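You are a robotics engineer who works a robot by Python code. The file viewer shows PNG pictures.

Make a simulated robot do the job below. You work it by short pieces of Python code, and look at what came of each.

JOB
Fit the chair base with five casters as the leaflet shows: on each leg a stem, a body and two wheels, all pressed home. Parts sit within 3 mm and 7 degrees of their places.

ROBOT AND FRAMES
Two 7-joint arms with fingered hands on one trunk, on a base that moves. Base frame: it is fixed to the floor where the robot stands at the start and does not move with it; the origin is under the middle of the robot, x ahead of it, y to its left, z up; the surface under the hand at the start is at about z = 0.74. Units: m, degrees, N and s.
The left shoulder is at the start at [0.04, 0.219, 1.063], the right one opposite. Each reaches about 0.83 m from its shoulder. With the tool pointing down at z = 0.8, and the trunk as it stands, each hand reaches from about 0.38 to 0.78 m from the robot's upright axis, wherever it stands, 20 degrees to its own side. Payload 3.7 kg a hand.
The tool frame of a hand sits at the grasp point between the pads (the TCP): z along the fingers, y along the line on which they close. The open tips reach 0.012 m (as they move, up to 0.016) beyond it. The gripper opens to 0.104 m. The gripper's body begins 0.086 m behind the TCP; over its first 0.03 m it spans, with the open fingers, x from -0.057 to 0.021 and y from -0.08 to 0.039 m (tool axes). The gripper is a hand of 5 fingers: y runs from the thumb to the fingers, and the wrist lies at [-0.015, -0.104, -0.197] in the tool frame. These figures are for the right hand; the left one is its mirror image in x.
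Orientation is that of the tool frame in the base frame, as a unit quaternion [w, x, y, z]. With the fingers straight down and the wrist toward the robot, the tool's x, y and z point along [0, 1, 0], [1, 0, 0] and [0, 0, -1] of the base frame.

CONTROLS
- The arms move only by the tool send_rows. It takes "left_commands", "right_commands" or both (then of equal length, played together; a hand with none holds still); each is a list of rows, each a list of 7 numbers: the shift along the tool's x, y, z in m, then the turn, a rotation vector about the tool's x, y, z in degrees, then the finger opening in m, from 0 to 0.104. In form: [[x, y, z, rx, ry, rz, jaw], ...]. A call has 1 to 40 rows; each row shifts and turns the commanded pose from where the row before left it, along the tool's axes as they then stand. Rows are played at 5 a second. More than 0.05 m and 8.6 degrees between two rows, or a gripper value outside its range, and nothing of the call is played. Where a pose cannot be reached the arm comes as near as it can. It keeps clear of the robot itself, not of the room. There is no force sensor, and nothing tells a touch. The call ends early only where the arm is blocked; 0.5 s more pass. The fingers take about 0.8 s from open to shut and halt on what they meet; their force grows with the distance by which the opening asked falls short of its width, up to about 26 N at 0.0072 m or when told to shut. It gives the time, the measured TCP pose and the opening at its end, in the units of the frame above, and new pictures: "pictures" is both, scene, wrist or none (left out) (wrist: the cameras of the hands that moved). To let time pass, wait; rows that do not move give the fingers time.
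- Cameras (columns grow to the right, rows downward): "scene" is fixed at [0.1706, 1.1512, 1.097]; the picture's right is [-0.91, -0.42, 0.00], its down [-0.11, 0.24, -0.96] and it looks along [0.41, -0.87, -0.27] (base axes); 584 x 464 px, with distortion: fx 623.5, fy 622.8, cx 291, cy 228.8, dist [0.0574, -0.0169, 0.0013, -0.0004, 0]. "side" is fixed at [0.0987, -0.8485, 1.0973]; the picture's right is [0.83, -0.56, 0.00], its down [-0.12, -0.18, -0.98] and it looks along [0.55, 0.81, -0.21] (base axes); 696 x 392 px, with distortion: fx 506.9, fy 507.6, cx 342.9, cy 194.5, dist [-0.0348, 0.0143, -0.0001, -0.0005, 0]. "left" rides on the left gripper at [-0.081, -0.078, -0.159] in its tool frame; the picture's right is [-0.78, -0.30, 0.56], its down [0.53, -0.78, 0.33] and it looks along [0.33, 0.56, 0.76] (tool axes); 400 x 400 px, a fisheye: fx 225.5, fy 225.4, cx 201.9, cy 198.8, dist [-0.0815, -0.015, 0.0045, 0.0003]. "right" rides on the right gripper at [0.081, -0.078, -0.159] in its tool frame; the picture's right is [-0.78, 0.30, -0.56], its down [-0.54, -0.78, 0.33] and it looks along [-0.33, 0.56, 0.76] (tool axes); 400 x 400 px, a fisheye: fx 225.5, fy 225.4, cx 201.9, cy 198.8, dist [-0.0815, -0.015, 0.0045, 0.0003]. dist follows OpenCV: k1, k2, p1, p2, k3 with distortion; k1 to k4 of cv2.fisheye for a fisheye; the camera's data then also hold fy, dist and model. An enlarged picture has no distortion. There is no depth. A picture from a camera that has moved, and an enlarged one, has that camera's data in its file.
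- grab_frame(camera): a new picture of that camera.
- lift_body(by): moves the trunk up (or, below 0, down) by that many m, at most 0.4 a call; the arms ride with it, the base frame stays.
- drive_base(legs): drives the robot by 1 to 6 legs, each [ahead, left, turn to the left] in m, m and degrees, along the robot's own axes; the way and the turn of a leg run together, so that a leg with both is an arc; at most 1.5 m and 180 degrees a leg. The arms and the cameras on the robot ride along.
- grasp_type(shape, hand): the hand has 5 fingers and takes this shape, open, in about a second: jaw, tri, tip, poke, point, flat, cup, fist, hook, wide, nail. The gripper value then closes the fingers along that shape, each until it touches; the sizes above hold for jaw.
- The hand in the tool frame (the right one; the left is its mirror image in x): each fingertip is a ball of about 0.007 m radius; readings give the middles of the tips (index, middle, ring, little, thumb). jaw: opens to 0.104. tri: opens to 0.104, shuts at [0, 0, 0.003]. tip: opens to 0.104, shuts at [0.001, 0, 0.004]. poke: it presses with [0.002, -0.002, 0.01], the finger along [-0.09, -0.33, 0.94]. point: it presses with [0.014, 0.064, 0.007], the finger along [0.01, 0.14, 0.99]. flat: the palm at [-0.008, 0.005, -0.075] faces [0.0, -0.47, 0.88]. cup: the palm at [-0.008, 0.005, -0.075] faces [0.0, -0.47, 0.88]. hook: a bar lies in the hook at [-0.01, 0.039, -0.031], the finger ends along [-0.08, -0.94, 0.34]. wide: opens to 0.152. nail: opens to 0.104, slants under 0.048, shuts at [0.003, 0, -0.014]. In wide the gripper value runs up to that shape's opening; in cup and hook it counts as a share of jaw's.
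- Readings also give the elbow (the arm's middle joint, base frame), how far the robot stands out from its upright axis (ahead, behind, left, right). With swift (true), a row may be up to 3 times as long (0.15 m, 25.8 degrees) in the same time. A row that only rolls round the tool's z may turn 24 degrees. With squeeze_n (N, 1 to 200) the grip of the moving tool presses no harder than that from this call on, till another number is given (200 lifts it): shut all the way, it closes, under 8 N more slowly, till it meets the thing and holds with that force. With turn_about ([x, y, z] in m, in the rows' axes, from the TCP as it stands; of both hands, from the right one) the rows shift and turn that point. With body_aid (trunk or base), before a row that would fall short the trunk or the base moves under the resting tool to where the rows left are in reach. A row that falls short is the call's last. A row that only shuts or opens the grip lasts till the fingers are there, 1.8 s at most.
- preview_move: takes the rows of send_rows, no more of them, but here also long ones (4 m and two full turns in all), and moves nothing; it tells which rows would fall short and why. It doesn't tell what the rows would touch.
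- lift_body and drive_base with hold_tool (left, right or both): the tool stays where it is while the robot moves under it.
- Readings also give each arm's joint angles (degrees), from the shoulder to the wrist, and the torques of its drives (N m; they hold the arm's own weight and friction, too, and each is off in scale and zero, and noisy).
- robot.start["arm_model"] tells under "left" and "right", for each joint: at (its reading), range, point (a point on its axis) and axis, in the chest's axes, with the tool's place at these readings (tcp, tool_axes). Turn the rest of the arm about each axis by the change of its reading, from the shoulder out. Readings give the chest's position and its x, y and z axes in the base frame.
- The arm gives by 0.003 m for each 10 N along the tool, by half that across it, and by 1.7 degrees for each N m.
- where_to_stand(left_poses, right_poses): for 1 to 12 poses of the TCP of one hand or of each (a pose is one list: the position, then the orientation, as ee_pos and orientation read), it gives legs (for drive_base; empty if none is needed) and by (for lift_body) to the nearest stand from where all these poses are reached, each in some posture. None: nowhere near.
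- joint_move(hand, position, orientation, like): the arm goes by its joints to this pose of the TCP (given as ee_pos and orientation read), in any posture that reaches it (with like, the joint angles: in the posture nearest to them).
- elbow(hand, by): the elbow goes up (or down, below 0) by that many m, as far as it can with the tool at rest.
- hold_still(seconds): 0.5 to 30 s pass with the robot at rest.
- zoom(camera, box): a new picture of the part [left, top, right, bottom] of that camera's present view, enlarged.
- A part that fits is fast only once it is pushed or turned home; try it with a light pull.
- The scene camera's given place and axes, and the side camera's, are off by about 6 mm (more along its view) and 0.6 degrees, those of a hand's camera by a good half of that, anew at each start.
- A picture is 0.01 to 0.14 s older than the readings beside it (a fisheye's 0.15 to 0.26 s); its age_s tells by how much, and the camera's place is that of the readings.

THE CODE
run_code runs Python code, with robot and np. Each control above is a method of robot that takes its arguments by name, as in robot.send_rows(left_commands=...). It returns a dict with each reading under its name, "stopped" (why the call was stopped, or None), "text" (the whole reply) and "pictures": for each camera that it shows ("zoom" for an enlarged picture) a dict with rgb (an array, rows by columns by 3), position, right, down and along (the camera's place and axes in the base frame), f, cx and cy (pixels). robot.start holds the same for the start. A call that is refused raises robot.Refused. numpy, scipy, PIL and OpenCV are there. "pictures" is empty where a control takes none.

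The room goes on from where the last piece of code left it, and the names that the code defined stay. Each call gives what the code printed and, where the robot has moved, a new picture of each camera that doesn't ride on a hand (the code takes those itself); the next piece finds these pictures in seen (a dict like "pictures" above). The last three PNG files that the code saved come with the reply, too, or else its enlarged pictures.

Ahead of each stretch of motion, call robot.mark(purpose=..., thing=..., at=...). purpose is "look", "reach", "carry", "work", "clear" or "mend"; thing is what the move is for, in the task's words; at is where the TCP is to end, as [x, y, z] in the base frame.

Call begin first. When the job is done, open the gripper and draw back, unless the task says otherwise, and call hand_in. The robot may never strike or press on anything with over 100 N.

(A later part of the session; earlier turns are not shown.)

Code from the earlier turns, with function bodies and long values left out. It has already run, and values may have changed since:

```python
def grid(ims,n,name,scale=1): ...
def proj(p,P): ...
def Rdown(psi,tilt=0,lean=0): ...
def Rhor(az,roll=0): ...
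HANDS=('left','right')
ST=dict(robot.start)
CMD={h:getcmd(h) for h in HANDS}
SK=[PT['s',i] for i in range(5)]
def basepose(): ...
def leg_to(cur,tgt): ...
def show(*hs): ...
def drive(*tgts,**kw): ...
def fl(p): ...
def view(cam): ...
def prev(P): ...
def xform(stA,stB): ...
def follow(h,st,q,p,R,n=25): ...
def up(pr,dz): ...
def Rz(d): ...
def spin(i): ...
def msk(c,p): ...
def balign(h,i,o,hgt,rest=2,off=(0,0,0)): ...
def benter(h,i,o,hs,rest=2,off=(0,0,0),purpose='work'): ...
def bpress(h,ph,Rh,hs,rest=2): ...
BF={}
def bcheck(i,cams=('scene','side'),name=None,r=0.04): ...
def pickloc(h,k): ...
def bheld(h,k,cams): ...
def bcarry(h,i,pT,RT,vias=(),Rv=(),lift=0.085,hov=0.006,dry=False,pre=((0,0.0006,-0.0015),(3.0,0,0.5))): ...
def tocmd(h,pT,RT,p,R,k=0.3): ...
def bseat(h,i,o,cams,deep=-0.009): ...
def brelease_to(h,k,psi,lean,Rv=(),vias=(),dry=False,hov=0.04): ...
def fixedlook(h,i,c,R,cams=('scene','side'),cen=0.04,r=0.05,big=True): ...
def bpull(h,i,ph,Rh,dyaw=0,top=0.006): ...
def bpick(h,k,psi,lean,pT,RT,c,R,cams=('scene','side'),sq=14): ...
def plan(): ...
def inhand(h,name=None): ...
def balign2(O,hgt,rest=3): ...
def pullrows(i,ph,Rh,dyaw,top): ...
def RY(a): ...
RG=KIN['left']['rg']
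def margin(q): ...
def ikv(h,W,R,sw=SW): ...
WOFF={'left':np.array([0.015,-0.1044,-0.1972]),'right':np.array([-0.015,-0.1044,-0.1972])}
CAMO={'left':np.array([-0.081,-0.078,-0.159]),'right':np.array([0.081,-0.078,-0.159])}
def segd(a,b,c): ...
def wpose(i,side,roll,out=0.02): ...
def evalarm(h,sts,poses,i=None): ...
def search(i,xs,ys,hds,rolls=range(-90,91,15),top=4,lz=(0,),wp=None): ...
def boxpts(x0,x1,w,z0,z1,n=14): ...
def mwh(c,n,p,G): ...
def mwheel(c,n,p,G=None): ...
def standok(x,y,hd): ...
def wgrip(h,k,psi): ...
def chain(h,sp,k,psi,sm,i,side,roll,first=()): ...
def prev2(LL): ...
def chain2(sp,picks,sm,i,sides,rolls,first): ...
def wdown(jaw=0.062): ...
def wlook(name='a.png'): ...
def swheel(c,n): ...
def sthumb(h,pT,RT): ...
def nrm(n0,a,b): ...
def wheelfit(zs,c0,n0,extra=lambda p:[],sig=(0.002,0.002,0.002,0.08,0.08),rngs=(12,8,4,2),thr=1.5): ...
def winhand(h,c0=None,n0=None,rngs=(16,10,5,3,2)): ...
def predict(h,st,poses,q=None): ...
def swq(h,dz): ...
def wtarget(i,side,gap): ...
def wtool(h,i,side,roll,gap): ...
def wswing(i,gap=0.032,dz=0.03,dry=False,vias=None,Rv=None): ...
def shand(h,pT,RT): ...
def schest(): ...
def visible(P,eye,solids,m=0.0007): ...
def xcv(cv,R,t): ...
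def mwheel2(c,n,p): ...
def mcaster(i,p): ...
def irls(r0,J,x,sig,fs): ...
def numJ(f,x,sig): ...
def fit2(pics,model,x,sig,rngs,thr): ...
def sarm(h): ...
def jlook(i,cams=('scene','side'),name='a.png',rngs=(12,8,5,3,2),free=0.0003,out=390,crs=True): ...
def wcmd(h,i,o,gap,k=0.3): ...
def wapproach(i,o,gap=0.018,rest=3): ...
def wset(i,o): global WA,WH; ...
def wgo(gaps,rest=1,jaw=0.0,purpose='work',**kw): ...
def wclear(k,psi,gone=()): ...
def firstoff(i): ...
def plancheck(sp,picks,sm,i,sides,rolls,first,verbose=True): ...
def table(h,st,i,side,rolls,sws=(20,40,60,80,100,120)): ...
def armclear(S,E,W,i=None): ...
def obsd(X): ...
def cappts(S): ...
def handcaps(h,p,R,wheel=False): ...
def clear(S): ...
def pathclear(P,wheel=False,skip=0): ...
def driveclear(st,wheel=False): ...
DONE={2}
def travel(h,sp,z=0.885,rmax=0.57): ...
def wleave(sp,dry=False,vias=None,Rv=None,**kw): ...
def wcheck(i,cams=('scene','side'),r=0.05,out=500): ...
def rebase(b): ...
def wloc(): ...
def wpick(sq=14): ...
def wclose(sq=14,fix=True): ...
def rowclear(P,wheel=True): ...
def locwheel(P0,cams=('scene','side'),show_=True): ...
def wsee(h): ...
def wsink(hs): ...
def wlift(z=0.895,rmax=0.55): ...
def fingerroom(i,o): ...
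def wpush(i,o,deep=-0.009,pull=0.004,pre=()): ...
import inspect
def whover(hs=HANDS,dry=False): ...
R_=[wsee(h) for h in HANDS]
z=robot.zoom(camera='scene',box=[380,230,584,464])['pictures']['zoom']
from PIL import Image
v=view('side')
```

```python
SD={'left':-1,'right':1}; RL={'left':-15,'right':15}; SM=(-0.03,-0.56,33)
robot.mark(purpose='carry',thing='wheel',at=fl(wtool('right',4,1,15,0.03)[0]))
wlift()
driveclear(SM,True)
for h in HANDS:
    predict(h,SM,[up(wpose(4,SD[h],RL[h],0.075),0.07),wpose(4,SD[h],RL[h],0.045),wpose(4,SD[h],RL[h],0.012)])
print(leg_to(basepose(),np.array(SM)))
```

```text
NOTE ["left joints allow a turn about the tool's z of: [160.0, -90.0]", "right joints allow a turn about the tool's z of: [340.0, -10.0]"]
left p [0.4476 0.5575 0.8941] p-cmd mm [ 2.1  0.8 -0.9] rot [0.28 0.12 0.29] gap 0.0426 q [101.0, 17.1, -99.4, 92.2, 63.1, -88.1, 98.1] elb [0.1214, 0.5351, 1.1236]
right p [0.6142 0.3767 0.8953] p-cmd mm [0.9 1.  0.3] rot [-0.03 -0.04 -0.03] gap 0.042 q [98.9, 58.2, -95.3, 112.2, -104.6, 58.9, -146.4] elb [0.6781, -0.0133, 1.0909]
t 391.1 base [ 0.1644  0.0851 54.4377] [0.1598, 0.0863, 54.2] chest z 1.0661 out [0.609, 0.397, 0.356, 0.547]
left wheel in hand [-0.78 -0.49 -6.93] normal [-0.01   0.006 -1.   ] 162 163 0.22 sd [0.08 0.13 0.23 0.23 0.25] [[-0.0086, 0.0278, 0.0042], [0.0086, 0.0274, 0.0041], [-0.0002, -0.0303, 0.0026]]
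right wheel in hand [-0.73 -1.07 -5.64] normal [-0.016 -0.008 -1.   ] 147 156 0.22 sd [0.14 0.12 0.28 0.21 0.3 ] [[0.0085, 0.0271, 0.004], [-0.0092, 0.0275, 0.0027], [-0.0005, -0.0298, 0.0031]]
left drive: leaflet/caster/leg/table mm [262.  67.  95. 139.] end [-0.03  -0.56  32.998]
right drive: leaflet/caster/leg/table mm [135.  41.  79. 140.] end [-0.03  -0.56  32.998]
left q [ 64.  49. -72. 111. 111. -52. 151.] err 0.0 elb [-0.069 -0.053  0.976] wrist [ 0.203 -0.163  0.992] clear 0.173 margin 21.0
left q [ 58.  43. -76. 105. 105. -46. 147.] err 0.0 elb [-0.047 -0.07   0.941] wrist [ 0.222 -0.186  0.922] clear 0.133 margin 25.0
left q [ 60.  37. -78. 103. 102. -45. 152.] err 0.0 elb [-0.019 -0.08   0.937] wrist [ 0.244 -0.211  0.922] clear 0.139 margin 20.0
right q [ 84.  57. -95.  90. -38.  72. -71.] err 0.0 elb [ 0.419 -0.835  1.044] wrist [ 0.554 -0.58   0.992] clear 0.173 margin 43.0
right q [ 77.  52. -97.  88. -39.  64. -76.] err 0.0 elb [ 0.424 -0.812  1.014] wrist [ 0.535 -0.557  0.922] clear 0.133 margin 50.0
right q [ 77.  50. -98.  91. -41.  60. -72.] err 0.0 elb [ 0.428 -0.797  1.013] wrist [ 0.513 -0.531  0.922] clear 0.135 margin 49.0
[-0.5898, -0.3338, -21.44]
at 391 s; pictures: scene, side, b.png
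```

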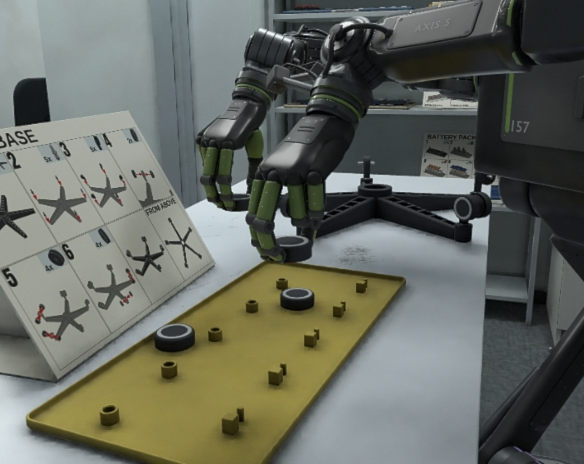

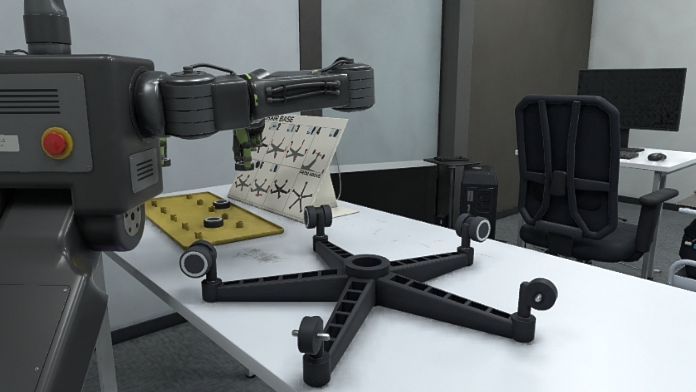

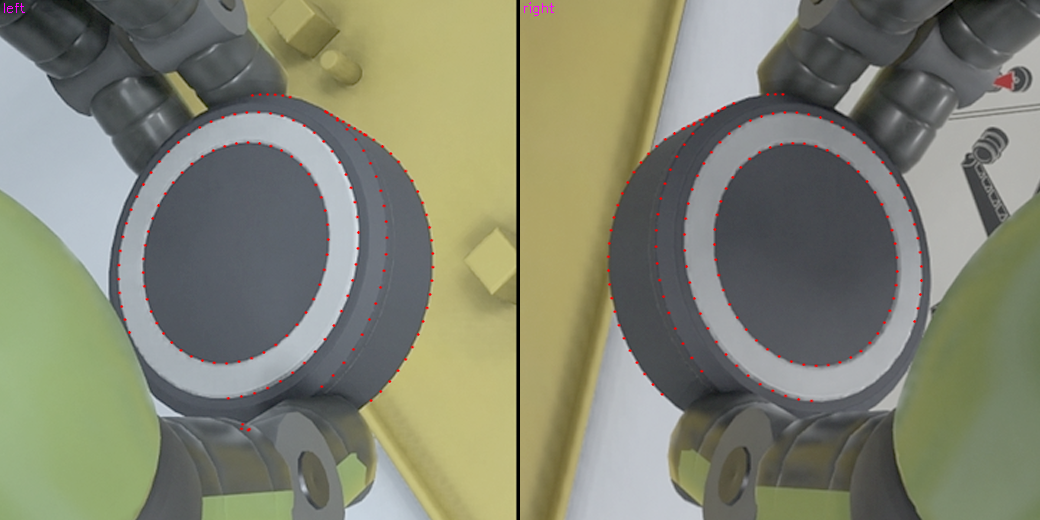

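```python
r=drive(SM); print(r['stopped']); show()
P=wswing(4,gap=0.028,dz=0.010,dry=True); print(prev(P)); rowclear(P)
for h in HANDS: print(h,[np.round(p,3).tolist() for p,R,j in P[h]][::2])
for h in HANDS: predict(h,tuple(basepose()),[(p,R) for p,R,j in P[h]][::5])
```

```text
None
left p [ 0.3982 -0.2243  0.8926] p-cmd mm [ 0.5 -1.8 -1.4] rot [-0.04  0.07 -0.02] gap 0.0427 q [101.0, 17.0, -99.4, 92.2, 63.1, -88.1, 98.1] elb [0.0846, -0.1272, 1.1193]
right p [ 0.4877 -0.4522  0.8949] p-cmd mm [ 0.6 -0.3 -0.5] rot [-0.03  0.06 -0.03] gap 0.042 q [98.8, 58.2, -95.3, 112.3, -104.6, 58.9, -146.4] elb [0.4081, -0.8356, 1.0931]
t 395.3 base [-0.0379 -0.5611 33.1211] [-0.0398, -0.5609, 33.3] chest z 1.065 out [0.608, 0.397, 0.355, 0.547]
['every row is in reach']
{'left': [104, 97, 91, 87, 83, 81, 77, 73, 70, 66, 62, 57, 51, 44, 38, 30, 23, 15, 10, 10, 10, 10, 10], 'right': [94, 88, 82, 78, 74, 70, 66, 62, 58, 54, 50, 45, 40, 36, 31, 26, 22, 17, 11, 11, 11, 11, 11]}
left [[0.392, -0.23, 0.892], [0.379, -0.247, 0.889], [0.369, -0.26, 0.886], [0.361, -0.272, 0.883], [0.352, -0.284, 0.881], [0.344, -0.295, 0.878], [0.336, -0.307, 0.874], [0.33, -0.321, 0.865], [0.33, -0.335, 0.848], [0.337, -0.345, 0.827], [0.337, -0.345, 0.827], [0.337, -0.345, 0.827]]
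right [[0.479, -0.45, 0.893], [0.466, -0.446, 0.888], [0.455, -0.444, 0.884], [0.446, -0.441, 0.881], [0.437, -0.439, 0.876], [0.429, -0.436, 0.871], [0.422, -0.432, 0.864], [0.415, -0.428, 0.856], [0.408, -0.423, 0.845], [0.401, -0.415, 0.826], [0.401, -0.415, 0.826], [0.401, -0.415, 0.826]]
left q [100.  18. -98.  92.  66. -88. 100.] err 0.0 elb [ 0.088 -0.124  1.117] wrist [ 0.323 -0.298  1.094] clear 0.212 margin 27.0
left q [ 93.  25. -88.  92.  83. -87. 117.] err 0.0 elb [ 0.062 -0.098  1.083] wrist [ 0.314 -0.248  1.101] clear 0.238 margin 28.0
left q [ 82.  34. -80.  97.  96. -77. 134.] err 0.0 elb [ 0.014 -0.071  1.034] wrist [ 0.278 -0.194  1.066] clear 0.215 margin 38.0
left q [ 66.  43. -75. 106. 104. -56. 149.] err 0.0 elb [-0.047 -0.061  0.974] wrist [ 0.223 -0.177  0.985] clear 0.164 margin 23.0
left q [ 59.  42. -75. 105. 104. -46. 151.] err 0.0 elb [-0.053 -0.071  0.943] wrist [ 0.216 -0.189  0.932] clear 0.143 margin 21.0
right q [  99.   56.  -95.  110. -102.   62. -141.] err 0.0 elb [ 0.414 -0.829  1.092] wrist [ 0.447 -0.538  1.096] clear 0.25 margin 31.0
right q [  97.   50.  -95.   97.  -82.   73. -122.] err 0.0 elb [ 0.424 -0.794  1.09 ] wrist [ 0.491 -0.508  1.093] clear 0.248 margin 42.0
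right q [  91.   48.  -95.   87.  -63.   78. -103.] err 0.0 elb [ 0.427 -0.785  1.068] wrist [ 0.538 -0.514  1.05 ] clear 0.205 margin 37.0
right q [ 82.  51. -95.  84. -45.  74. -83.] err 0.0 elb [ 0.422 -0.801  1.035] wrist [ 0.553 -0.545  0.976] clear 0.148 margin 41.0
right q [ 77.  51. -96.  85. -39.  69. -77.] err 0.0 elb [ 0.418 -0.806  1.015] wrist [ 0.542 -0.554  0.93 ] clear 0.13 margin 46.0
at 395 s; pictures: scene, side
```

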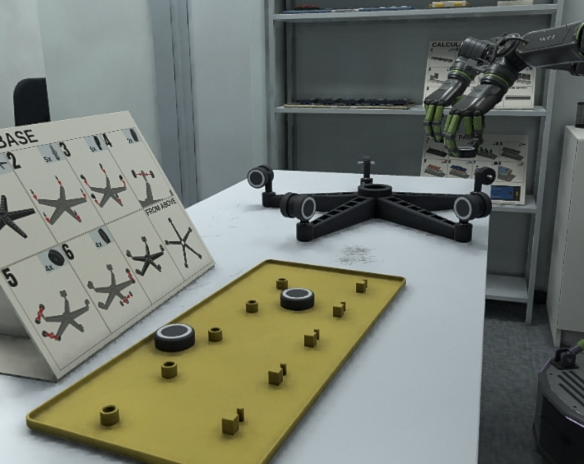

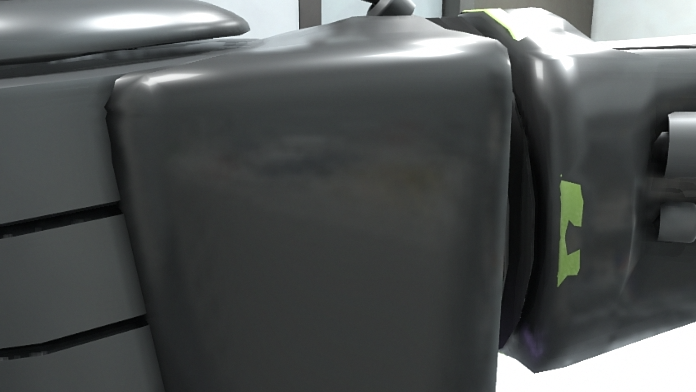

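```python
wswing(4,gap=0.028,dz=0.010)
ims=[winhand(h) for h in HANDS]
o=jlook(4,cams=('scene',))
```

```text
NOTE ["left joints allow a turn about the tool's z of: [360.0, -80.0]", "right joints allow a turn about the tool's z of: [60.0, -100.0]"]
left p [ 0.3385 -0.3449  0.8264] p-cmd mm [ 1.1 -0.4 -0.1] rot [-0.02  0.23 -0.18] gap 0.0422 q [59.1, 42.0, -75.2, 105.5, 103.3, -46.2, 151.3] elb [-0.0536, -0.0686, 0.9419]
right p [ 0.4009 -0.4145  0.8263] p-cmd mm [0.  0.9 0. ] rot [ 0.15  0.04 -0.03] gap 0.0416 q [75.9, 51.6, -93.9, 84.6, -39.8, 69.2, -76.8] elb [0.4155, -0.8056, 1.0113]
t 399.9 base [-0.0369 -0.5593 33.1259] [-0.0399, -0.561, 33.3] chest z 1.0645 out [0.54, 0.397, 0.487, 0.523]
left wheel in hand [-0.31 -0.5  -6.67] normal [ 0.005  0.009 -1.   ] 148 159 0.28 sd [0.09 0.33 0.12 0.23 0.35] [[-0.0079, 0.0278, 0.0036], [0.0086, 0.0274, 0.0041], [0.0014, -0.0302, 0.003]]
right wheel in hand [-0.73 -0.98 -5.4 ] normal [-0.03  -0.004 -1.   ] 153 155 0.26 sd [0.3  0.11 0.11 0.22 0.31] [[0.0085, 0.0271, 0.004], [-0.0085, 0.0269, 0.004], [-0.0005, -0.0298, 0.0031]]
   coarse left left [0. 0.] 0.96 159
   coarse left right [ 0.3 -0.8] 0.83 98
   coarse left c [-0.3 -5. ] 0.75 91
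   coarse left c [-0.4 -4.4] 0.73 122
   coarse right right [ 0.  -0.2] 0.92 153
   coarse right left [ 6.  -1.7] 0.75 104
   coarse right c [ 4.3 -5.4] 0.62 89
   coarse right c [ 4.  -4.4] 0.81 121
   coarse scene left [ 0.  -3.7] 0.92 167
   coarse scene right [ 0.8 -3.3] 0.92 108
   coarse scene c [ 0.  -0.8] 0.76 184
   res mm [-0.  -0.1  0.2 -0.  -0.1  0.3  0.  -0.1  0.  -0.  -0.   0.   0.1  0.2 -0.2 -0.2 -0.  -0.1  0.1 -0.  -0.1  0.8]
left gap 26.35 mouth off (trail,up) [ 0.1 13.2] tilt [0.8 0. ] hand corr [ 0.6 -2.7  3.3] [-0.4  0.1  0.2] sd [0.07 0.32 0.09] in hand [-0.2 -0.4 -6.5] [0.004 0.006]
right gap 21.53 mouth off (trail,up) [-2.33 13.33] tilt [0.6 0.6] hand corr [-0.9  4.3  4.4] [-0.2  0.2  0.3] sd [0.19 0.29 0.11] in hand [-0.9 -0.9 -5.2] [-0.033 -0.014]
edges 1302 1399 0.4 caster shift [ 0.02 -0.04 -0.01]
at 400 s; pictures: scene, side, a.png
```

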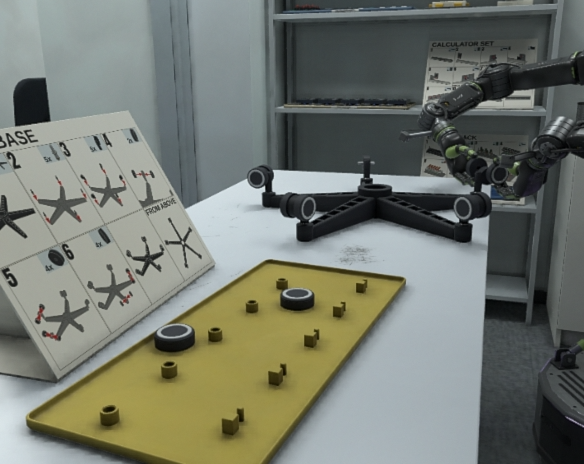

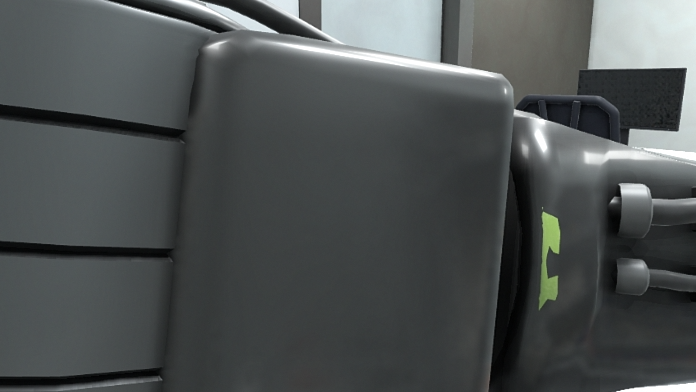

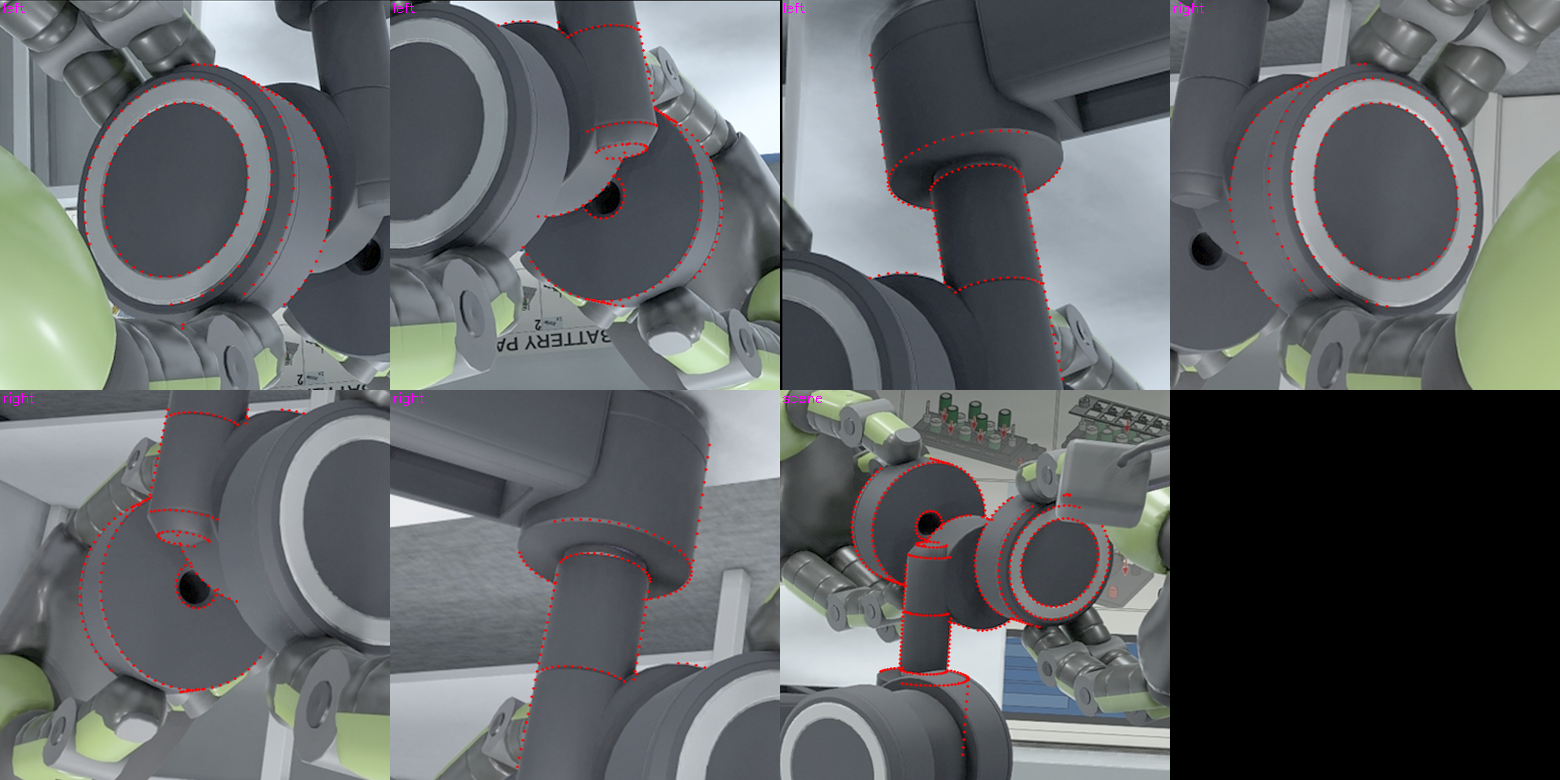

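```python
wapproach(4,o)
o=jlook(4,cams=('scene',))
fingerroom(4,o)
```

```text
NOTE ["left joints allow a turn about the tool's z of: [360.0, -90.0]", "right joints allow a turn about the tool's z of: [60.0, -100.0]"]
left p [ 0.3427 -0.3504  0.814 ] p-cmd mm [-1.1  0.6  0.7] rot [-0.09  0.07  0.04] gap 0.0412 q [58.3, 40.2, -75.6, 103.8, 102.5, -45.7, 149.6] elb [-0.048, -0.0743, 0.9338]
right p [ 0.3963 -0.4128  0.8141] p-cmd mm [-0.5  0.9  1.3] rot [ 0.19 -0.23 -0.12] gap 0.0416 q [76.0, 50.9, -96.3, 84.1, -38.3, 67.8, -79.1] elb [0.4155, -0.7995, 1.0056]
t 401.4 base [-0.038  -0.5593 33.1259] [-0.0399, -0.561, 33.3] chest z 1.0635 out [0.537, 0.398, 0.479, 0.521]
   coarse left left [0.8 0. ] 0.97 160
   coarse left right [2. 2.] 0.88 70
   coarse left c [-0.3 -4.2] 0.8 90
   coarse left c [ 0.  -3.8] 0.77 113
   coarse right right [0. 0.] 0.92 156
   coarse right left [ 4.1 -4.1] 0.81 75
   coarse right c [ 3.8 -7.6] 0.72 100
   coarse right c [ 3.3 -6.4] 0.77 118
   coarse scene left [ 0.  -4.5] 0.89 163
   coarse scene right [ 0.8 -5.8] 0.9 79
   coarse scene c [ 0.4 -0.8] 0.74 174
   res mm [-0.1  0.2 -0.2 -0.   0.2 -0.1 -0.  -0.1 -0.1 -0.1  0.   0.2  0.   0.1  0.  -0.1 -0.   0.4 -0.2 -0.1 -0.2  0.8]
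left gap 16.98 mouth off (trail,up) [-0.54  0.5 ] tilt [0.1 0.7] hand corr [-0.3 -1.7  3.3] [-0.3  0.2  0.1] sd [0.07 0.32 0.08] in hand [-0.9 -0.7 -6.3] [ 0.007 -0.006]
right gap 17.28 mouth off (trail,up) [0.05 1.05] tilt [ 0. -0.] hand corr [-1.1  3.1  6.3] [-0.1  0.4  0.4] sd [0.2  0.29 0.1 ] in hand [-0.8 -0.9 -5.3] [-0.035 -0.013]
edges 1215 1297 0.37 caster shift [-0.07 -0.06  0.01]
left ball to socket boss, shut/open [ 7.1  6.  20.7 20. ]
right ball to socket boss, shut/open [ 6.   4.6 20.  19. ]
at 401 s; pictures: scene, side, a.png
```

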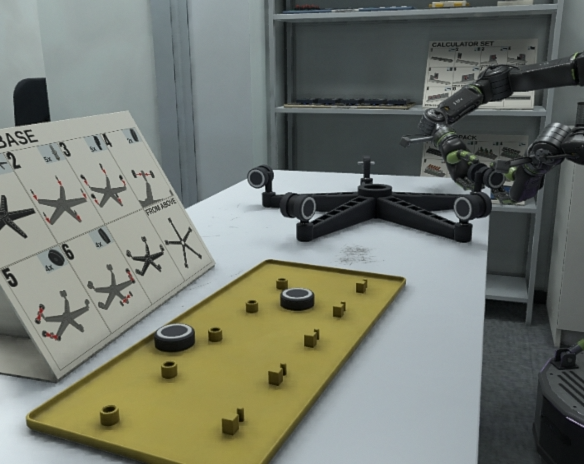

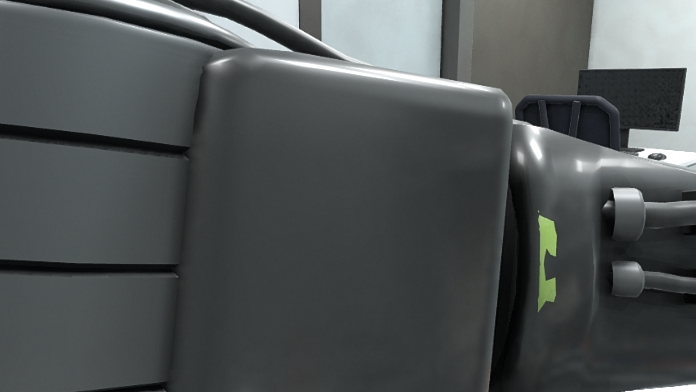

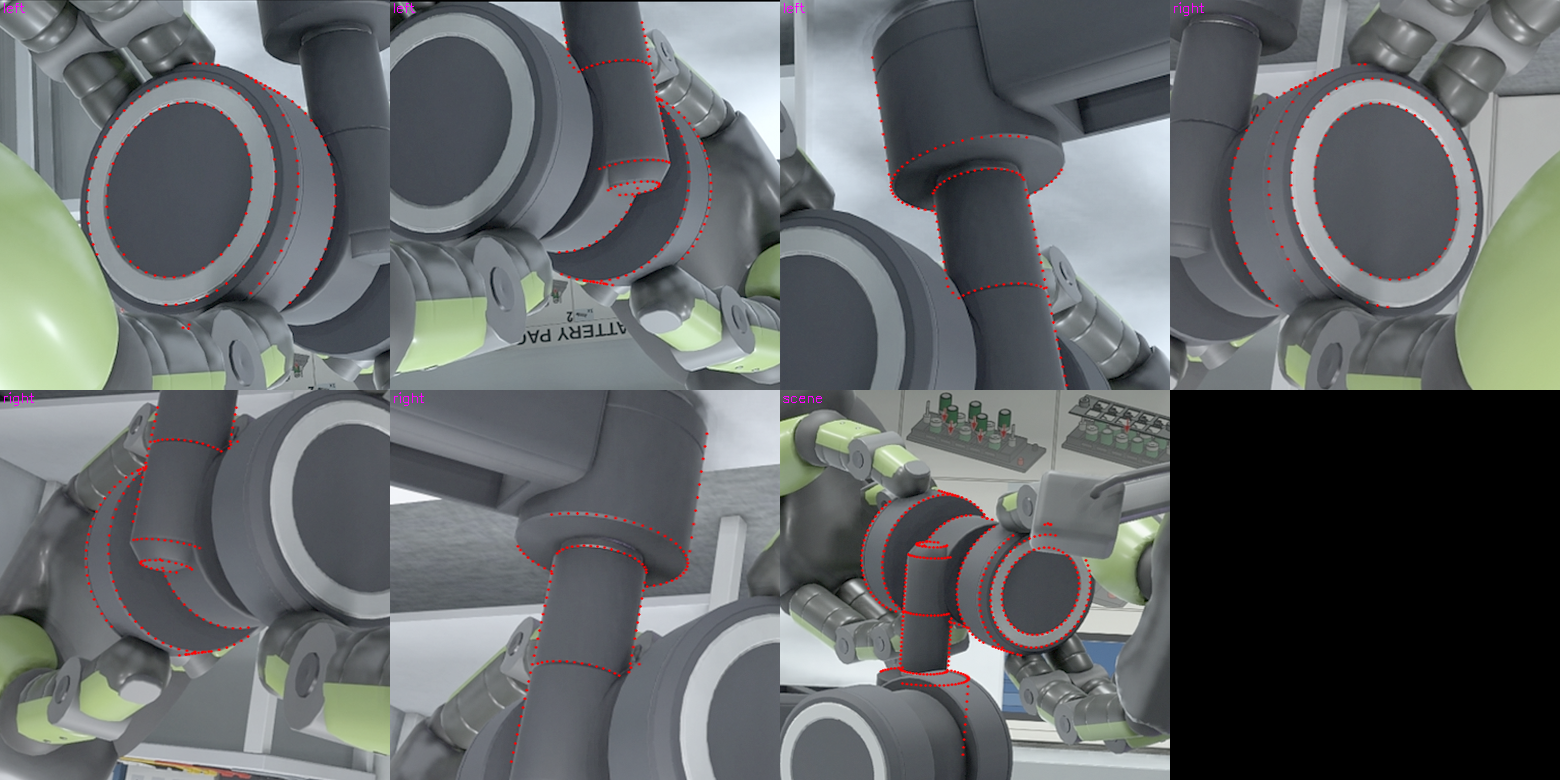

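```python
def wpush(i,o,deep=-0.009,pull=0.004,pre=(),cams=('scene','side')):
    wset(i,o); lag=wgo(list(pre)+[0.016,0.0135,0.0105,0.0075],0)
    if max(lag.values())>0.003: print('caught?'); return jlook(i,cams=cams)
    wgo([0.004,0.0005,-0.003,-0.006,deep],1)
    wgo([-0.004,0.0005,pull],3)
    return jlook(i,cams=cams,free=0.002)
o=wpush(4,o,deep=-0.008,cams=('scene',))
```

```text
NOTE ["left joints allow a turn about the tool's z of: [360.0, -90.0]", "right joints allow a turn about the tool's z of: [70.0, -90.0]"]
left lag -0.6 p-cmd [ 0.1 -0.7 -0.3] force [ 0.2  0.3 -1.3] gap 0.0412
right lag -0.6 p-cmd [0.1 0.8 1.3] force [ 1.3 -1.9 -2.2] gap 0.0413
NOTE ["left joints allow a turn about the tool's z of: [360.0, -90.0]", "right joints allow a turn about the tool's z of: [70.0, -90.0]"]
left lag 6.4 p-cmd [-5.3  3.8 -1. ] force [-13.9  12.3   1. ] gap 0.0424
right lag 6.5 p-cmd [ 5.1 -4.3 -0.5] force [  9.1 -20.5   3. ] gap 0.0426
NOTE ["left joints allow a turn about the tool's z of: [360.0, -90.0]", "right joints allow a turn about the tool's z of: [70.0, -90.0]"]
left lag -2.6 p-cmd [ 0.5 -3.1 -0.8] force [ 6.7 -5.5 -3.2] gap 0.0416
right lag -3.3 p-cmd [-2.   2.7  0. ] force [-1.5  6.7 -3.8] gap 0.0414
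   coarse left left [0.6 0. ] 0.97 161
   coarse left right [1.7 0.6] 0.91 31
   coarse left c [-0.8 -4.5] 0.79 88
   coarse left c [-0.6 -4. ] 0.76 107
   coarse right right [-0.4 -0.4] 0.9 155
   coarse right left [ 5.4 -3.4] 0.67 52
   coarse right c [ 4.5 -6.5] 0.57 92
   coarse right c [ 3.6 -5.6] 0.78 108
   coarse scene left [ 0.  -3.7] 0.85 166
   coarse scene right [ 0.8 -4.1] 0.9 48
   coarse scene c [ 0.8 -0.4] 0.71 159
   res mm [-0.  -0.1 -0.2 -0.1  0.2  0.3 -0.  -0.  -0.  -0.1  0.   0.1 -0.2  0.2  0.2  0.   0.  -0.  -0.1 -0.4  0.   0.4]
left gap 0.45 mouth off (trail,up) [ 0.01 -0.12] tilt [-0.5  0.2] hand corr [-0.  -2.2  3.4] [-0.4  0.5 -0.1] sd [0.1  0.55 0.11] in hand [-1.2 -0.7 -5.8] [ 0.001 -0.007]
right gap 0.66 mouth off (trail,up) [-0.2  -0.16] tilt [-0.2  0.7] hand corr [-0.6  3.5  5.9] [-0.3  0.2  0.4] sd [0.23 0.54 0.12] in hand [-0.5 -0.5 -4.6] [-0.035 -0.022]
edges 1053 1138 0.4 caster shift [-0.87  0.09 -0.05]
at 405 s; pictures: scene, side, a.png
```

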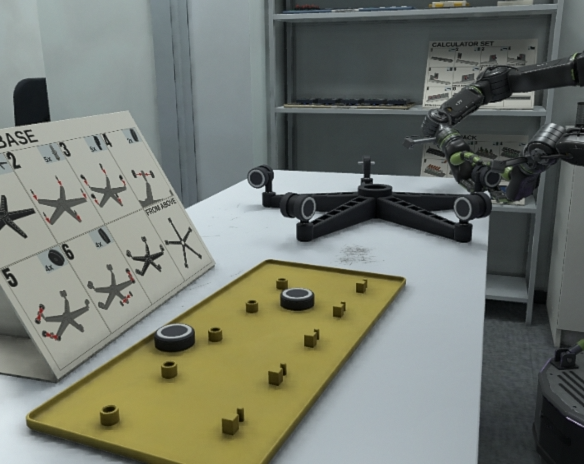

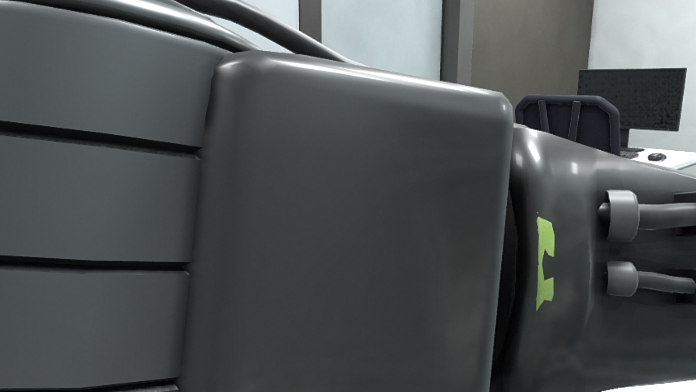

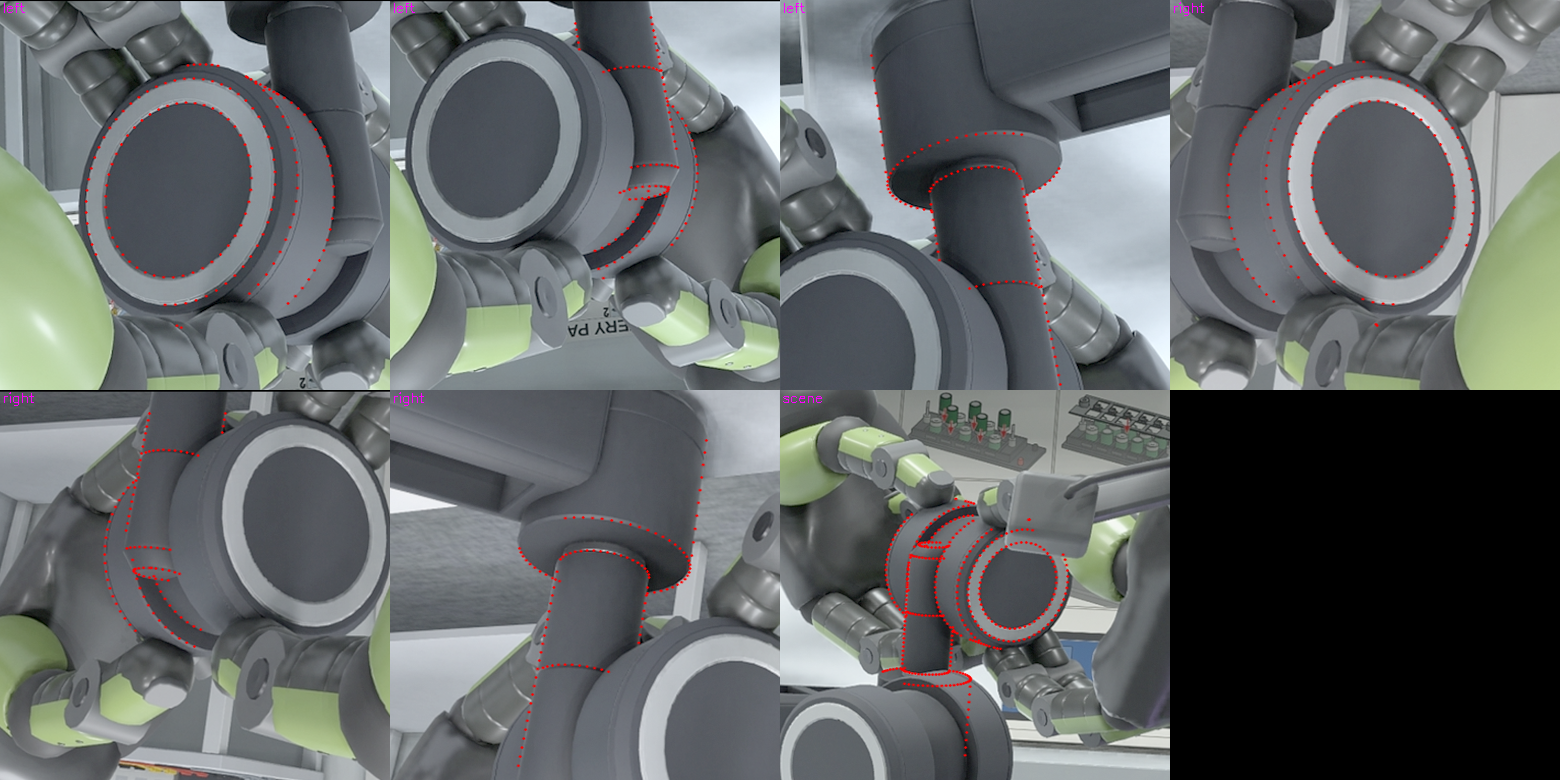

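```python
DONE.add(4)
print(wclear(3,25),wclear(3,45),wclear(3,60),[ (p,round(wclear(5,p),4)) for p in range(0,130,10)],[ (p,round(wclear(3,p),4)) for p in range(0,130,10)])
```

```text
0.005571742380989385 0.006425085780534334 0.004375356763848889 [(0, np.float64(-0.0107)), (10, np.float64(-0.0115)), (20, np.float64(-0.0114)), (30, np.float64(-0.0101)), (40, np.float64(-0.0114)), (50, np.float64(-0.0058)), (60, np.float64(0.0004)), (70, np.float64(0.0057)), (80, np.float64(0.0116)), (90, np.float64(0.0181)), (100, np.float64(0.0183)), (110, np.float64(0.0148)), (120, np.float64(0.0088))] [(0, np.float64(0.0169)), (10, np.float64(0.0141)), (20, np.float64(0.0078)), (30, np.float64(0.0043)), (40, np.float64(0.0049)), (50, np.float64(0.0047)), (60, np.float64(0.0044)), (70, np.float64(0.0082)), (80, np.float64(0.0146)), (90, np.float64(0.0222)), (100, np.float64(0.0242)), (110, np.float64(0.0175)), (120, np.float64(0.0123))]
at 405 s; pictures: none, as the robot has not moved
```

```python
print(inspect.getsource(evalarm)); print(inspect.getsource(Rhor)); print(RG, WOFF, CAMO)
for st in [(0.215,-0.21,-45),(0.215,-0.28,-35),(0.22,-0.35,-25),(0.2,-0.15,-50)]:
    print(st)
    table('left',st,3,1,(0,15,30,45),sws=(30,60,90,120))
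    table('right',st,3,-1,(-45,-30,-15,0),sws=(30,60,90,120))
```

```text
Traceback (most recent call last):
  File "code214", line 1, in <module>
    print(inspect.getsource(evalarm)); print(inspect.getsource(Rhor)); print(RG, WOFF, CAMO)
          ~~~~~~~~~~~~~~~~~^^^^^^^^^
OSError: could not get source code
at 405 s; pictures: none, as the robot has not moved
```

```python
print(RG, WOFF, CAMO)
for st in [(0.215,-0.21,-45),(0.215,-0.28,-35),(0.22,-0.35,-25),(0.2,-0.15,-50)]:
    print(st)
    table('left',st,3,1,(0,15,30,45),sws=(30,60,90,120))
    table('right',st,3,-1,(-45,-30,-15,0),sws=(30,60,90,120))
for r in (0,30): print(wpose(3,1,r))
```

```text
[[ -66.  170.]
 [ -23.  147.]
 [-147.  147.]
 [   2.  144.]
 [-164.  164.]
 [-115.  115.]
 [-172.  172.]] {'left': array([ 0.015 , -0.1044, -0.1972]), 'right': array([-0.015 , -0.1044, -0.1972])} {'left': array([-0.081, -0.078, -0.159]), 'right': array([ 0.081, -0.078, -0.159])}
(0.215, -0.21, -45)
left roll 0 sw30 m0/0 c86 j6 -114 j7 78 | sw60 m7/7 c84 j6 -102 j7 77 | sw90 m13/13 c92 j6 -92 j7 71 | sw120 m1/17 c102 j6 -86 j7 61
left roll 15 sw30 m6/6 c59 j6 -106 j7 70 | sw60 m16/16 c59 j6 -92 j7 68 | sw90 m25/25 c70 j6 -81 j7 60 | sw120 m-3/24 c83 j6 -74 j7 48
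left roll 30 sw30 m12/12 c38 j6 -99 j7 60 | sw60 m25/25 c38 j6 -84 j7 57 | sw90 m21/34 c48 j6 -71 j7 47 | sw120 m-9/22 c62 j6 -65 j7 32
left roll 45 sw30 m19/19 c19 j6 -92 j7 47 | sw60 m32/29 c17 j6 -76 j7 43 | sw90 m14/19 c26 j6 -64 j7 31 | sw120 m-15/5 c38 j6 -60 j7 13
right roll -45 sw30 m17/-11 c26 j6 -49 j7 154 | sw60 m-3/-13 c48 j6 -48 j7 -174 | sw90 m29/-15 c49 j6 -48 j7 -142 | sw120 m16/-13 c49 j6 -48 j7 -111
right roll -30 sw30 m15/2 c45 j6 -55 j7 156 | sw60 m-3/3 c74 j6 -47 j7 -174 | sw90 m29/-3 c75 j6 -40 j7 -142 | sw120 m18/-15 c75 j6 -36 j7 -104
right roll -15 sw30 m11/16 c65 j6 -59 j7 160 | sw60 m-4/20 c99 j6 -46 j7 -175 | sw90 m25/14 c102 j6 -32 j7 -146 | sw120 m19/-10 c102 j6 -23 j7 -99
right roll 0 sw30 m8/28 c79 j6 -62 j7 163 | sw60 m-7/38 c119 j6 -45 j7 -178 | sw90 m14/39 c129 j6 -26 j7 -157 | sw120 m20/-2 c129 j6 -10 j7 -100
(0.215, -0.28, -35)
left roll 0 sw30 m-2/-2 c97 j6 -117 j7 74 | sw60 m2/2 c94 j6 -106 j7 73 | sw90 m7/7 c102 j6 -96 j7 67 | sw120 m2/9 c108 j6 -90 j7 58
left roll 15 sw30 m2/2 c70 j6 -110 j7 66 | sw60 m12/12 c69 j6 -97 j7 64 | sw90 m20/20 c76 j6 -86 j7 57 | sw120 m-1/24 c87 j6 -79 j7 45
left roll 30 sw30 m8/8 c47 j6 -103 j7 56 | sw60 m20/20 c46 j6 -89 j7 53 | sw90 m21/29 c54 j6 -77 j7 44 | sw120 m-7/20 c64 j6 -71 j7 30
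left roll 45 sw30 m14/14 c27 j6 -97 j7 44 | sw60 m26/25 c25 j6 -82 j7 39 | sw90 m15/16 c31 j6 -70 j7 28 | sw120 m-15/4 c40 j6 -66 j7 12
right roll -45 sw30 m3/-6 c44 j6 -59 j7 168 | sw60 m8/-8 c49 j6 -63 j7 -163 | sw90 m28/-13 c49 j6 -65 j7 -135 | sw120 m14/-14 c49 j6 -65 j7 -108
right roll -30 sw30 m0/-11 c57 j6 -62 j7 171 | sw60 m11/-10 c75 j6 -59 j7 -159 | sw90 m28/-11 c75 j6 -56 j7 -130 | sw120 m16/-13 c75 j6 -53 j7 -99
right roll -15 sw30 m-3/2 c61 j6 -64 j7 175 | sw60 m14/4 c102 j6 -55 j7 -157 | sw90 m28/0 c102 j6 -46 j7 -127 | sw120 m17/-10 c102 j6 -40 j7 -91
right roll 0 sw30 m-7/16 c64 j6 -64 j7 179 | sw60 m14/20 c111 j6 -50 j7 -156 | sw90 m30/12 c129 j6 -36 j7 -126 | sw120 m18/-10 c129 j6 -26 j7 -82
(0.22, -0.35, -25)
left roll 0 sw30 m-99/-99 c105 j6 -121 j7 69 | sw60 m-99/-99 c105 j6 -111 j7 68 | sw90 m-99/-99 c112 j6 -101 j7 63 | sw120 m-99/-99 c116 j6 -95 j7 54
left roll 15 sw30 m0/0 c82 j6 -115 j7 61 | sw60 m7/7 c81 j6 -102 j7 60 | sw90 m13/13 c85 j6 -91 j7 53 | sw120 m0/18 c91 j6 -85 j7 42
left roll 30 sw30 m4/4 c57 j6 -108 j7 51 | sw60 m14/14 c56 j6 -94 j7 49 | sw90 m22/22 c61 j6 -83 j7 40 | sw120 m-5/17 c68 j6 -77 j7 27
left roll 45 sw30 m9/9 c35 j6 -102 j7 40 | sw60 m20/20 c33 j6 -88 j7 35 | sw90 m16/13 c37 j6 -77 j7 25 | sw120 m-13/2 c43 j6 -73 j7 11
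right roll -45 sw30 m-7/5 c35 j6 -70 j7 179 | sw60 m17/-2 c49 j6 -78 j7 -154 | sw90 m23/-13 c49 j6 -82 j7 -128 | sw120 m13/-9 c49 j6 -80 j7 -102
right roll -30 sw30 m-3/-7 c41 j6 -71 j7 -175 | sw60 m21/-14 c61 j6 -73 j7 -148 | sw90 m21/-13 c75 j6 -72 j7 -120 | sw120 m15/-8 c75 j6 -69 j7 -93
right roll -15 sw30 m1/-11 c42 j6 -70 j7 -170 | sw60 m20/-8 c69 j6 -67 j7 -142 | sw90 m20/-7 c102 j6 -62 j7 -114 | sw120 m16/-8 c102 j6 -56 j7 -84
right roll 0 sw30 m5/2 c45 j6 -68 j7 -165 | sw60 m21/3 c76 j6 -59 j7 -138 | sw90 m21/0 c129 j6 -49 j7 -108 | sw120 m16/-10 c129 j6 -43 j7 -73
(0.2, -0.15, -50)
left roll 0 sw30 m-99/-99 c100 j6 -110 j7 69 | sw60 m-99/-99 c100 j6 -103 j7 69 | sw90 m-99/-99 c101 j6 -98 j7 66 | sw120 m-99/-99 c101 j6 -95 j7 60
left roll 15 sw30 m6/6 c75 j6 -103 j7 66 | sw60 m6/6 c73 j6 -92 j7 64 | sw90 m6/6 c78 j6 -84 j7 58 | sw120 m-4/6 c82 j6 -79 j7 48
left roll 30 sw30 m16/16 c45 j6 -96 j7 56 | sw60 m25/25 c45 j6 -83 j7 54 | sw90 m19/26 c51 j6 -73 j7 46 | sw120 m-10/23 c60 j6 -69 j7 33
left roll 45 sw30 m22/22 c22 j6 -89 j7 44 | sw60 m32/26 c22 j6 -75 j7 40 | sw90 m13/18 c28 j6 -66 j7 30 | sw120 m-13/7 c37 j6 -63 j7 15
right roll -45 sw30 m25/0 c10 j6 -43 j7 141 | sw60 m-1/-2 c41 j6 -37 j7 173 | sw90 m21/-13 c49 j6 -33 j7 -150 | sw120 m18/-9 c49 j6 -34 j7 -111
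right roll -30 sw30 m24/13 c28 j6 -50 j7 143 | sw60 m2/17 c63 j6 -39 j7 169 | sw90 m14/9 c75 j6 -28 j7 -157 | sw120 m20/-14 c75 j6 -22 j7 -108
right roll -15 sw30 m24/24 c46 j6 -56 j7 147 | sw60 m6/34 c85 j6 -41 j7 165 | sw90 m0/36 c102 j6 -24 j7 -172 | sw120 m21/-1 c102 j6 -9 j7 -118
right roll 0 sw30 m21/23 c62 j6 -61 j7 150 | sw60 m10/33 c104 j6 -43 j7 161 | sw90 m3/35 c127 j6 -24 j7 166 | sw120 m20/21 c129 j6 -7 j7 135
(array([ 0.7104, -0.4509,  0.8171]), array([[-0.3762,  0.    , -0.9265],
       [ 0.9265,  0.    , -0.3762],
       [ 0.    , -1.    ,  0.    ]]))
(array([ 0.7104, -0.4509,  0.8171]), array([[-0.3258,  0.1881, -0.9265],
       [ 0.8024, -0.4633, -0.3762],
       [-0.5   , -0.866 ,  0.    ]]))
at 405 s; pictures: none, as the robot has not moved
```

```python
PK={'left':(3,12),'right':(5,78)}; print([wclear(*PK[h]) for h in HANDS])
def rel(st,a,l,z,psi): return np.r_[np.array(st[:2])+Rz(st[2])[:2,:2]@[a,l],z],Rdown(st[2]+psi)
def tryD(sp,sm,rl):
    fp=xform(basepose(),sp); fm=xform(basepose(),sm); F=firstoff(4); gl=wgrip('left',*PK['left']); gr=wgrip('right',*PK['right'])
    wr=rel(sp,0.47,-0.30,0.885,25); cl=rel(sp,0.50,0.27,0.895,-25); cr=rel(sp,0.52,0.0,0.895,27)
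    LL={'left':F['left']+[fp(*up(gl,0.12)),fp(*gl),fp(*up(gl,0.12)),fp(*cl),fp(*cl),fp(*cl),fp(*cl)],'right':F['right']+[fp(*wr)]*4+[fp(*up(gr,0.12)),fp(*gr),fp(*cr)]}
    for h,s in (('left',1),('right',-1)): LL[h]+=[fm(*up(wpose(3,s,rl[h],0.06),0.05)),fm(*wpose(3,s,rl[h],0.045)),fm(*wpose(3,s,rl[h],0.015))]
    print(sp,sm,rl,prev2(LL))
    for h,s in (('left',1),('right',-1)):
        q=np.array(ST[h+'_joint angles'])
        for k,(p,R) in enumerate(LL[h]):
            q,e=follow(h,(*basepose(),0.003),q,p,R)
            if k in ((3,5) if h=='left' else (2,7,8)): print('   ',h,k,q.round(0),round(e,4),margin(q).round(0))
            if k==8: q8=q
        predict(h,sm,[up(wpose(3,s,rl[h],0.06),0.05),wpose(3,s,rl[h],0.015)],q=q8)
tryD((0.16,0.02,48),(0.21,-0.18,-48),{'left':25,'right':-15})
```

```text
[np.float64(0.012659352118835369), np.float64(0.010374415613626956)]
(0.16, 0.02, 48) (0.21, -0.18, -48) {'left': 25, 'right': -15} ['right hand would fall short: row 7, 8 (row 7: joint 7 at its end (1 is at the shoulder); short by 0.013 m and 0.0 degrees; the last pose is in reach with the trunk moved by -0.05 m; with body_aid the robot look']
    left 3 [ 77.  22. -93.  95.  50. -56.  49.] 0.0 45.0
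    left 5 [ 88.  68. -82. 109.  80. -60.  19.] 0.0 35.0
left q [ 73.  43. -78.  46. 138. -86.  53.] err 0.0 elb [ 0.706 -0.1    0.999] wrist [ 0.909 -0.308  0.955] clear 0.087 margin 26.0
left q [ 67.  43. -78.  54. 138. -76.  53.] err 0.0 elb [ 0.701 -0.093  0.975] wrist [ 0.867 -0.325  0.905] clear 0.063 margin 26.0
    right 2 [  93.   76.  -90.  113.  -97.   56. -165.] 0.0 7.0
    right 7 [  82.   -2. -102.   33.  -90.   40. -171.] 0.0108 1.0
    right 8 [ 108.   23. -108.   99. -107.   54. -121.] 0.0 39.0
right q [  72.   25.  -87.  103. -131.   38.   12.] err 0.0 elb [ 0.173 -0.643  0.976] wrist [ 0.438 -0.517  0.964] clear 0.133 margin 33.0
right q [  68.   16.  -89.   91. -135.   34.   11.] err 0.0 elb [ 0.212 -0.615  0.947] wrist [ 0.48  -0.5    0.914] clear 0.105 margin 29.0
at 405 s; pictures: scene, side
```

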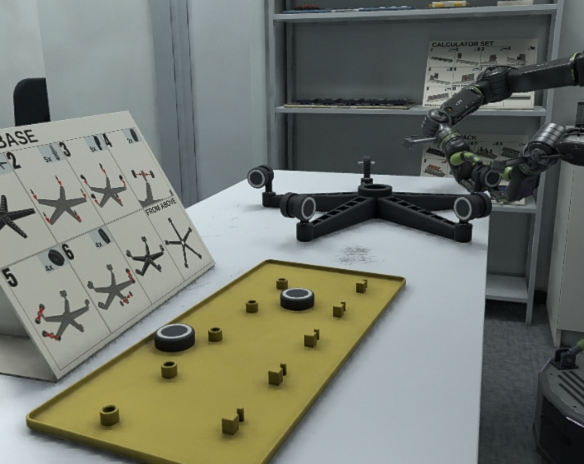

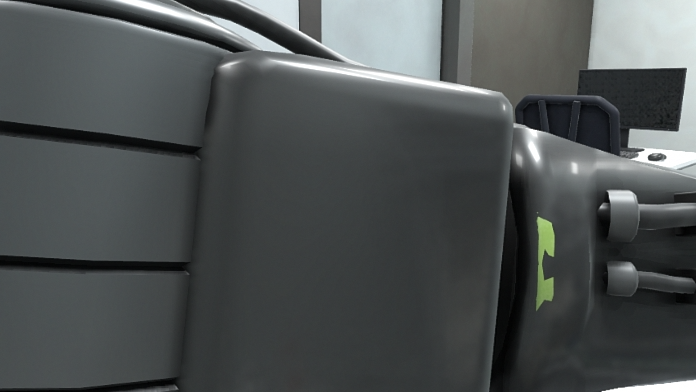

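```python
PK={'left':(3,12),'right':(5,75)}; print([wclear(*PK[h]) for h in HANDS])
def tryD(sp,sm,rl,wpsi=10):
    fp=xform(basepose(),sp); fm=xform(basepose(),sm); F=firstoff(4); gl=wgrip('left',*PK['left']); gr=wgrip('right',*PK['right'])
    wr=rel(sp,0.47,-0.30,0.885,wpsi); cl=rel(sp,0.50,0.27,0.895,-25); cr=rel(sp,0.52,0.0,0.895,PK['right'][1]-sp[2])
    LL={'left':F['left']+[fp(*up(gl,0.12)),fp(*gl),fp(*up(gl,0.12)),fp(*cl),fp(*cl),fp(*cl),fp(*cl)],'right':F['right']+[fp(*wr)]*4+[fp(*up(gr,0.12)),fp(*gr),fp(*cr)]}
    for h,s in (('left',1),('right',-1)): LL[h]+=[fm(*up(wpose(3,s,rl[h],0.06),0.05)),fm(*wpose(3,s,rl[h],0.045)),fm(*wpose(3,s,rl[h],0.015))]
    print(sp,sm,rl,prev2(LL))
    for h,s in (('left',1),('right',-1)):
        q=np.array(ST[h+'_joint angles'])
        for k,(p,R) in enumerate(LL[h]):
            q,e=follow(h,(*basepose(),0.003),q,p,R)
            if k in ((2,3,5) if h=='left' else (2,6,7,8)): print('   ',h,k,q.round(0),round(e,4),margin(q).round(0))
            if k==8: q8=q
for sp in [(0.16,0.10,50),(0.16,0.10,56),(0.15,0.13,52)]:
    tryD(sp,(0.21,-0.18,-48),{'left':25,'right':-15})
```

```text
[np.float64(0.012659352118835369), np.float64(0.008559158056983155)]
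(0.16, 0.1, 50) (0.21, -0.18, -48) {'left': 25, 'right': -15} ok
    left 2 [ 92.  13. -90. 103.  61. -69.  59.] 0.0 36.0
    left 3 [ 80.  12. -99. 100.  45. -60.  63.] 0.0 35.0
    left 5 [ 93.  68. -88. 109.  81. -58.  19.] 0.0 35.0
    right 2 [  98.   74.  -96.  118. -110.   61. -141.] 0.0 26.0
    right 6 [  93.   22.  -94.   72. -104.   56. -150.] 0.0 22.0
    right 7 [  82.   20.  -98.   68. -113.   45. -146.] 0.0 26.0
    right 8 [  97.   25.  -94.  100. -114.   65. -123.] 0.0 44.0
(0.16, 0.1, 56) (0.21, -0.18, -48) {'left': 25, 'right': -15} ok
    left 2 [ 92.   6. -90.  98.  63. -66.  55.] 0.0 29.0
    left 3 [  80.    5. -100.   95.   48.  -58.   59.] 0.0 28.0
    left 5 [ 93.  68. -89. 109.  81. -58.  19.] 0.0 35.0
    right 2 [  98.   74.  -96.  118. -110.   61. -141.] 0.0 26.0
    right 6 [  94.   32.  -94.   80. -106.   57. -145.] 0.0 27.0
    right 7 [  83.   30.  -99.   76. -116.   45. -140.] 0.0 32.0
    right 8 [  97.   24.  -94.  100. -117.   69. -116.] 0.0 44.0
(0.15, 0.13, 52) (0.21, -0.18, -48) {'left': 25, 'right': -15} ok
    left 2 [ 94.   6. -91. 101.  61. -68.  62.] 0.0 29.0
    left 3 [  82.    4. -101.   97.   46.  -60.   67.] 0.0 27.0
    left 5 [ 95.  68. -91. 109.  82. -57.  19.] 0.0 35.0
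    right 2 [  98.   74.  -96.  118. -110.   61. -141.] 0.0 26.0
    right 6 [  94.   31.  -94.   82. -105.   56. -147.] 0.0 25.0
    right 7 [  83.   30.  -99.   78. -116.   45. -142.] 0.0 30.0
    right 8 [  97.   24.  -93.  100. -115.   67. -121.] 0.0 44.0
at 405 s; pictures: scene, side
```

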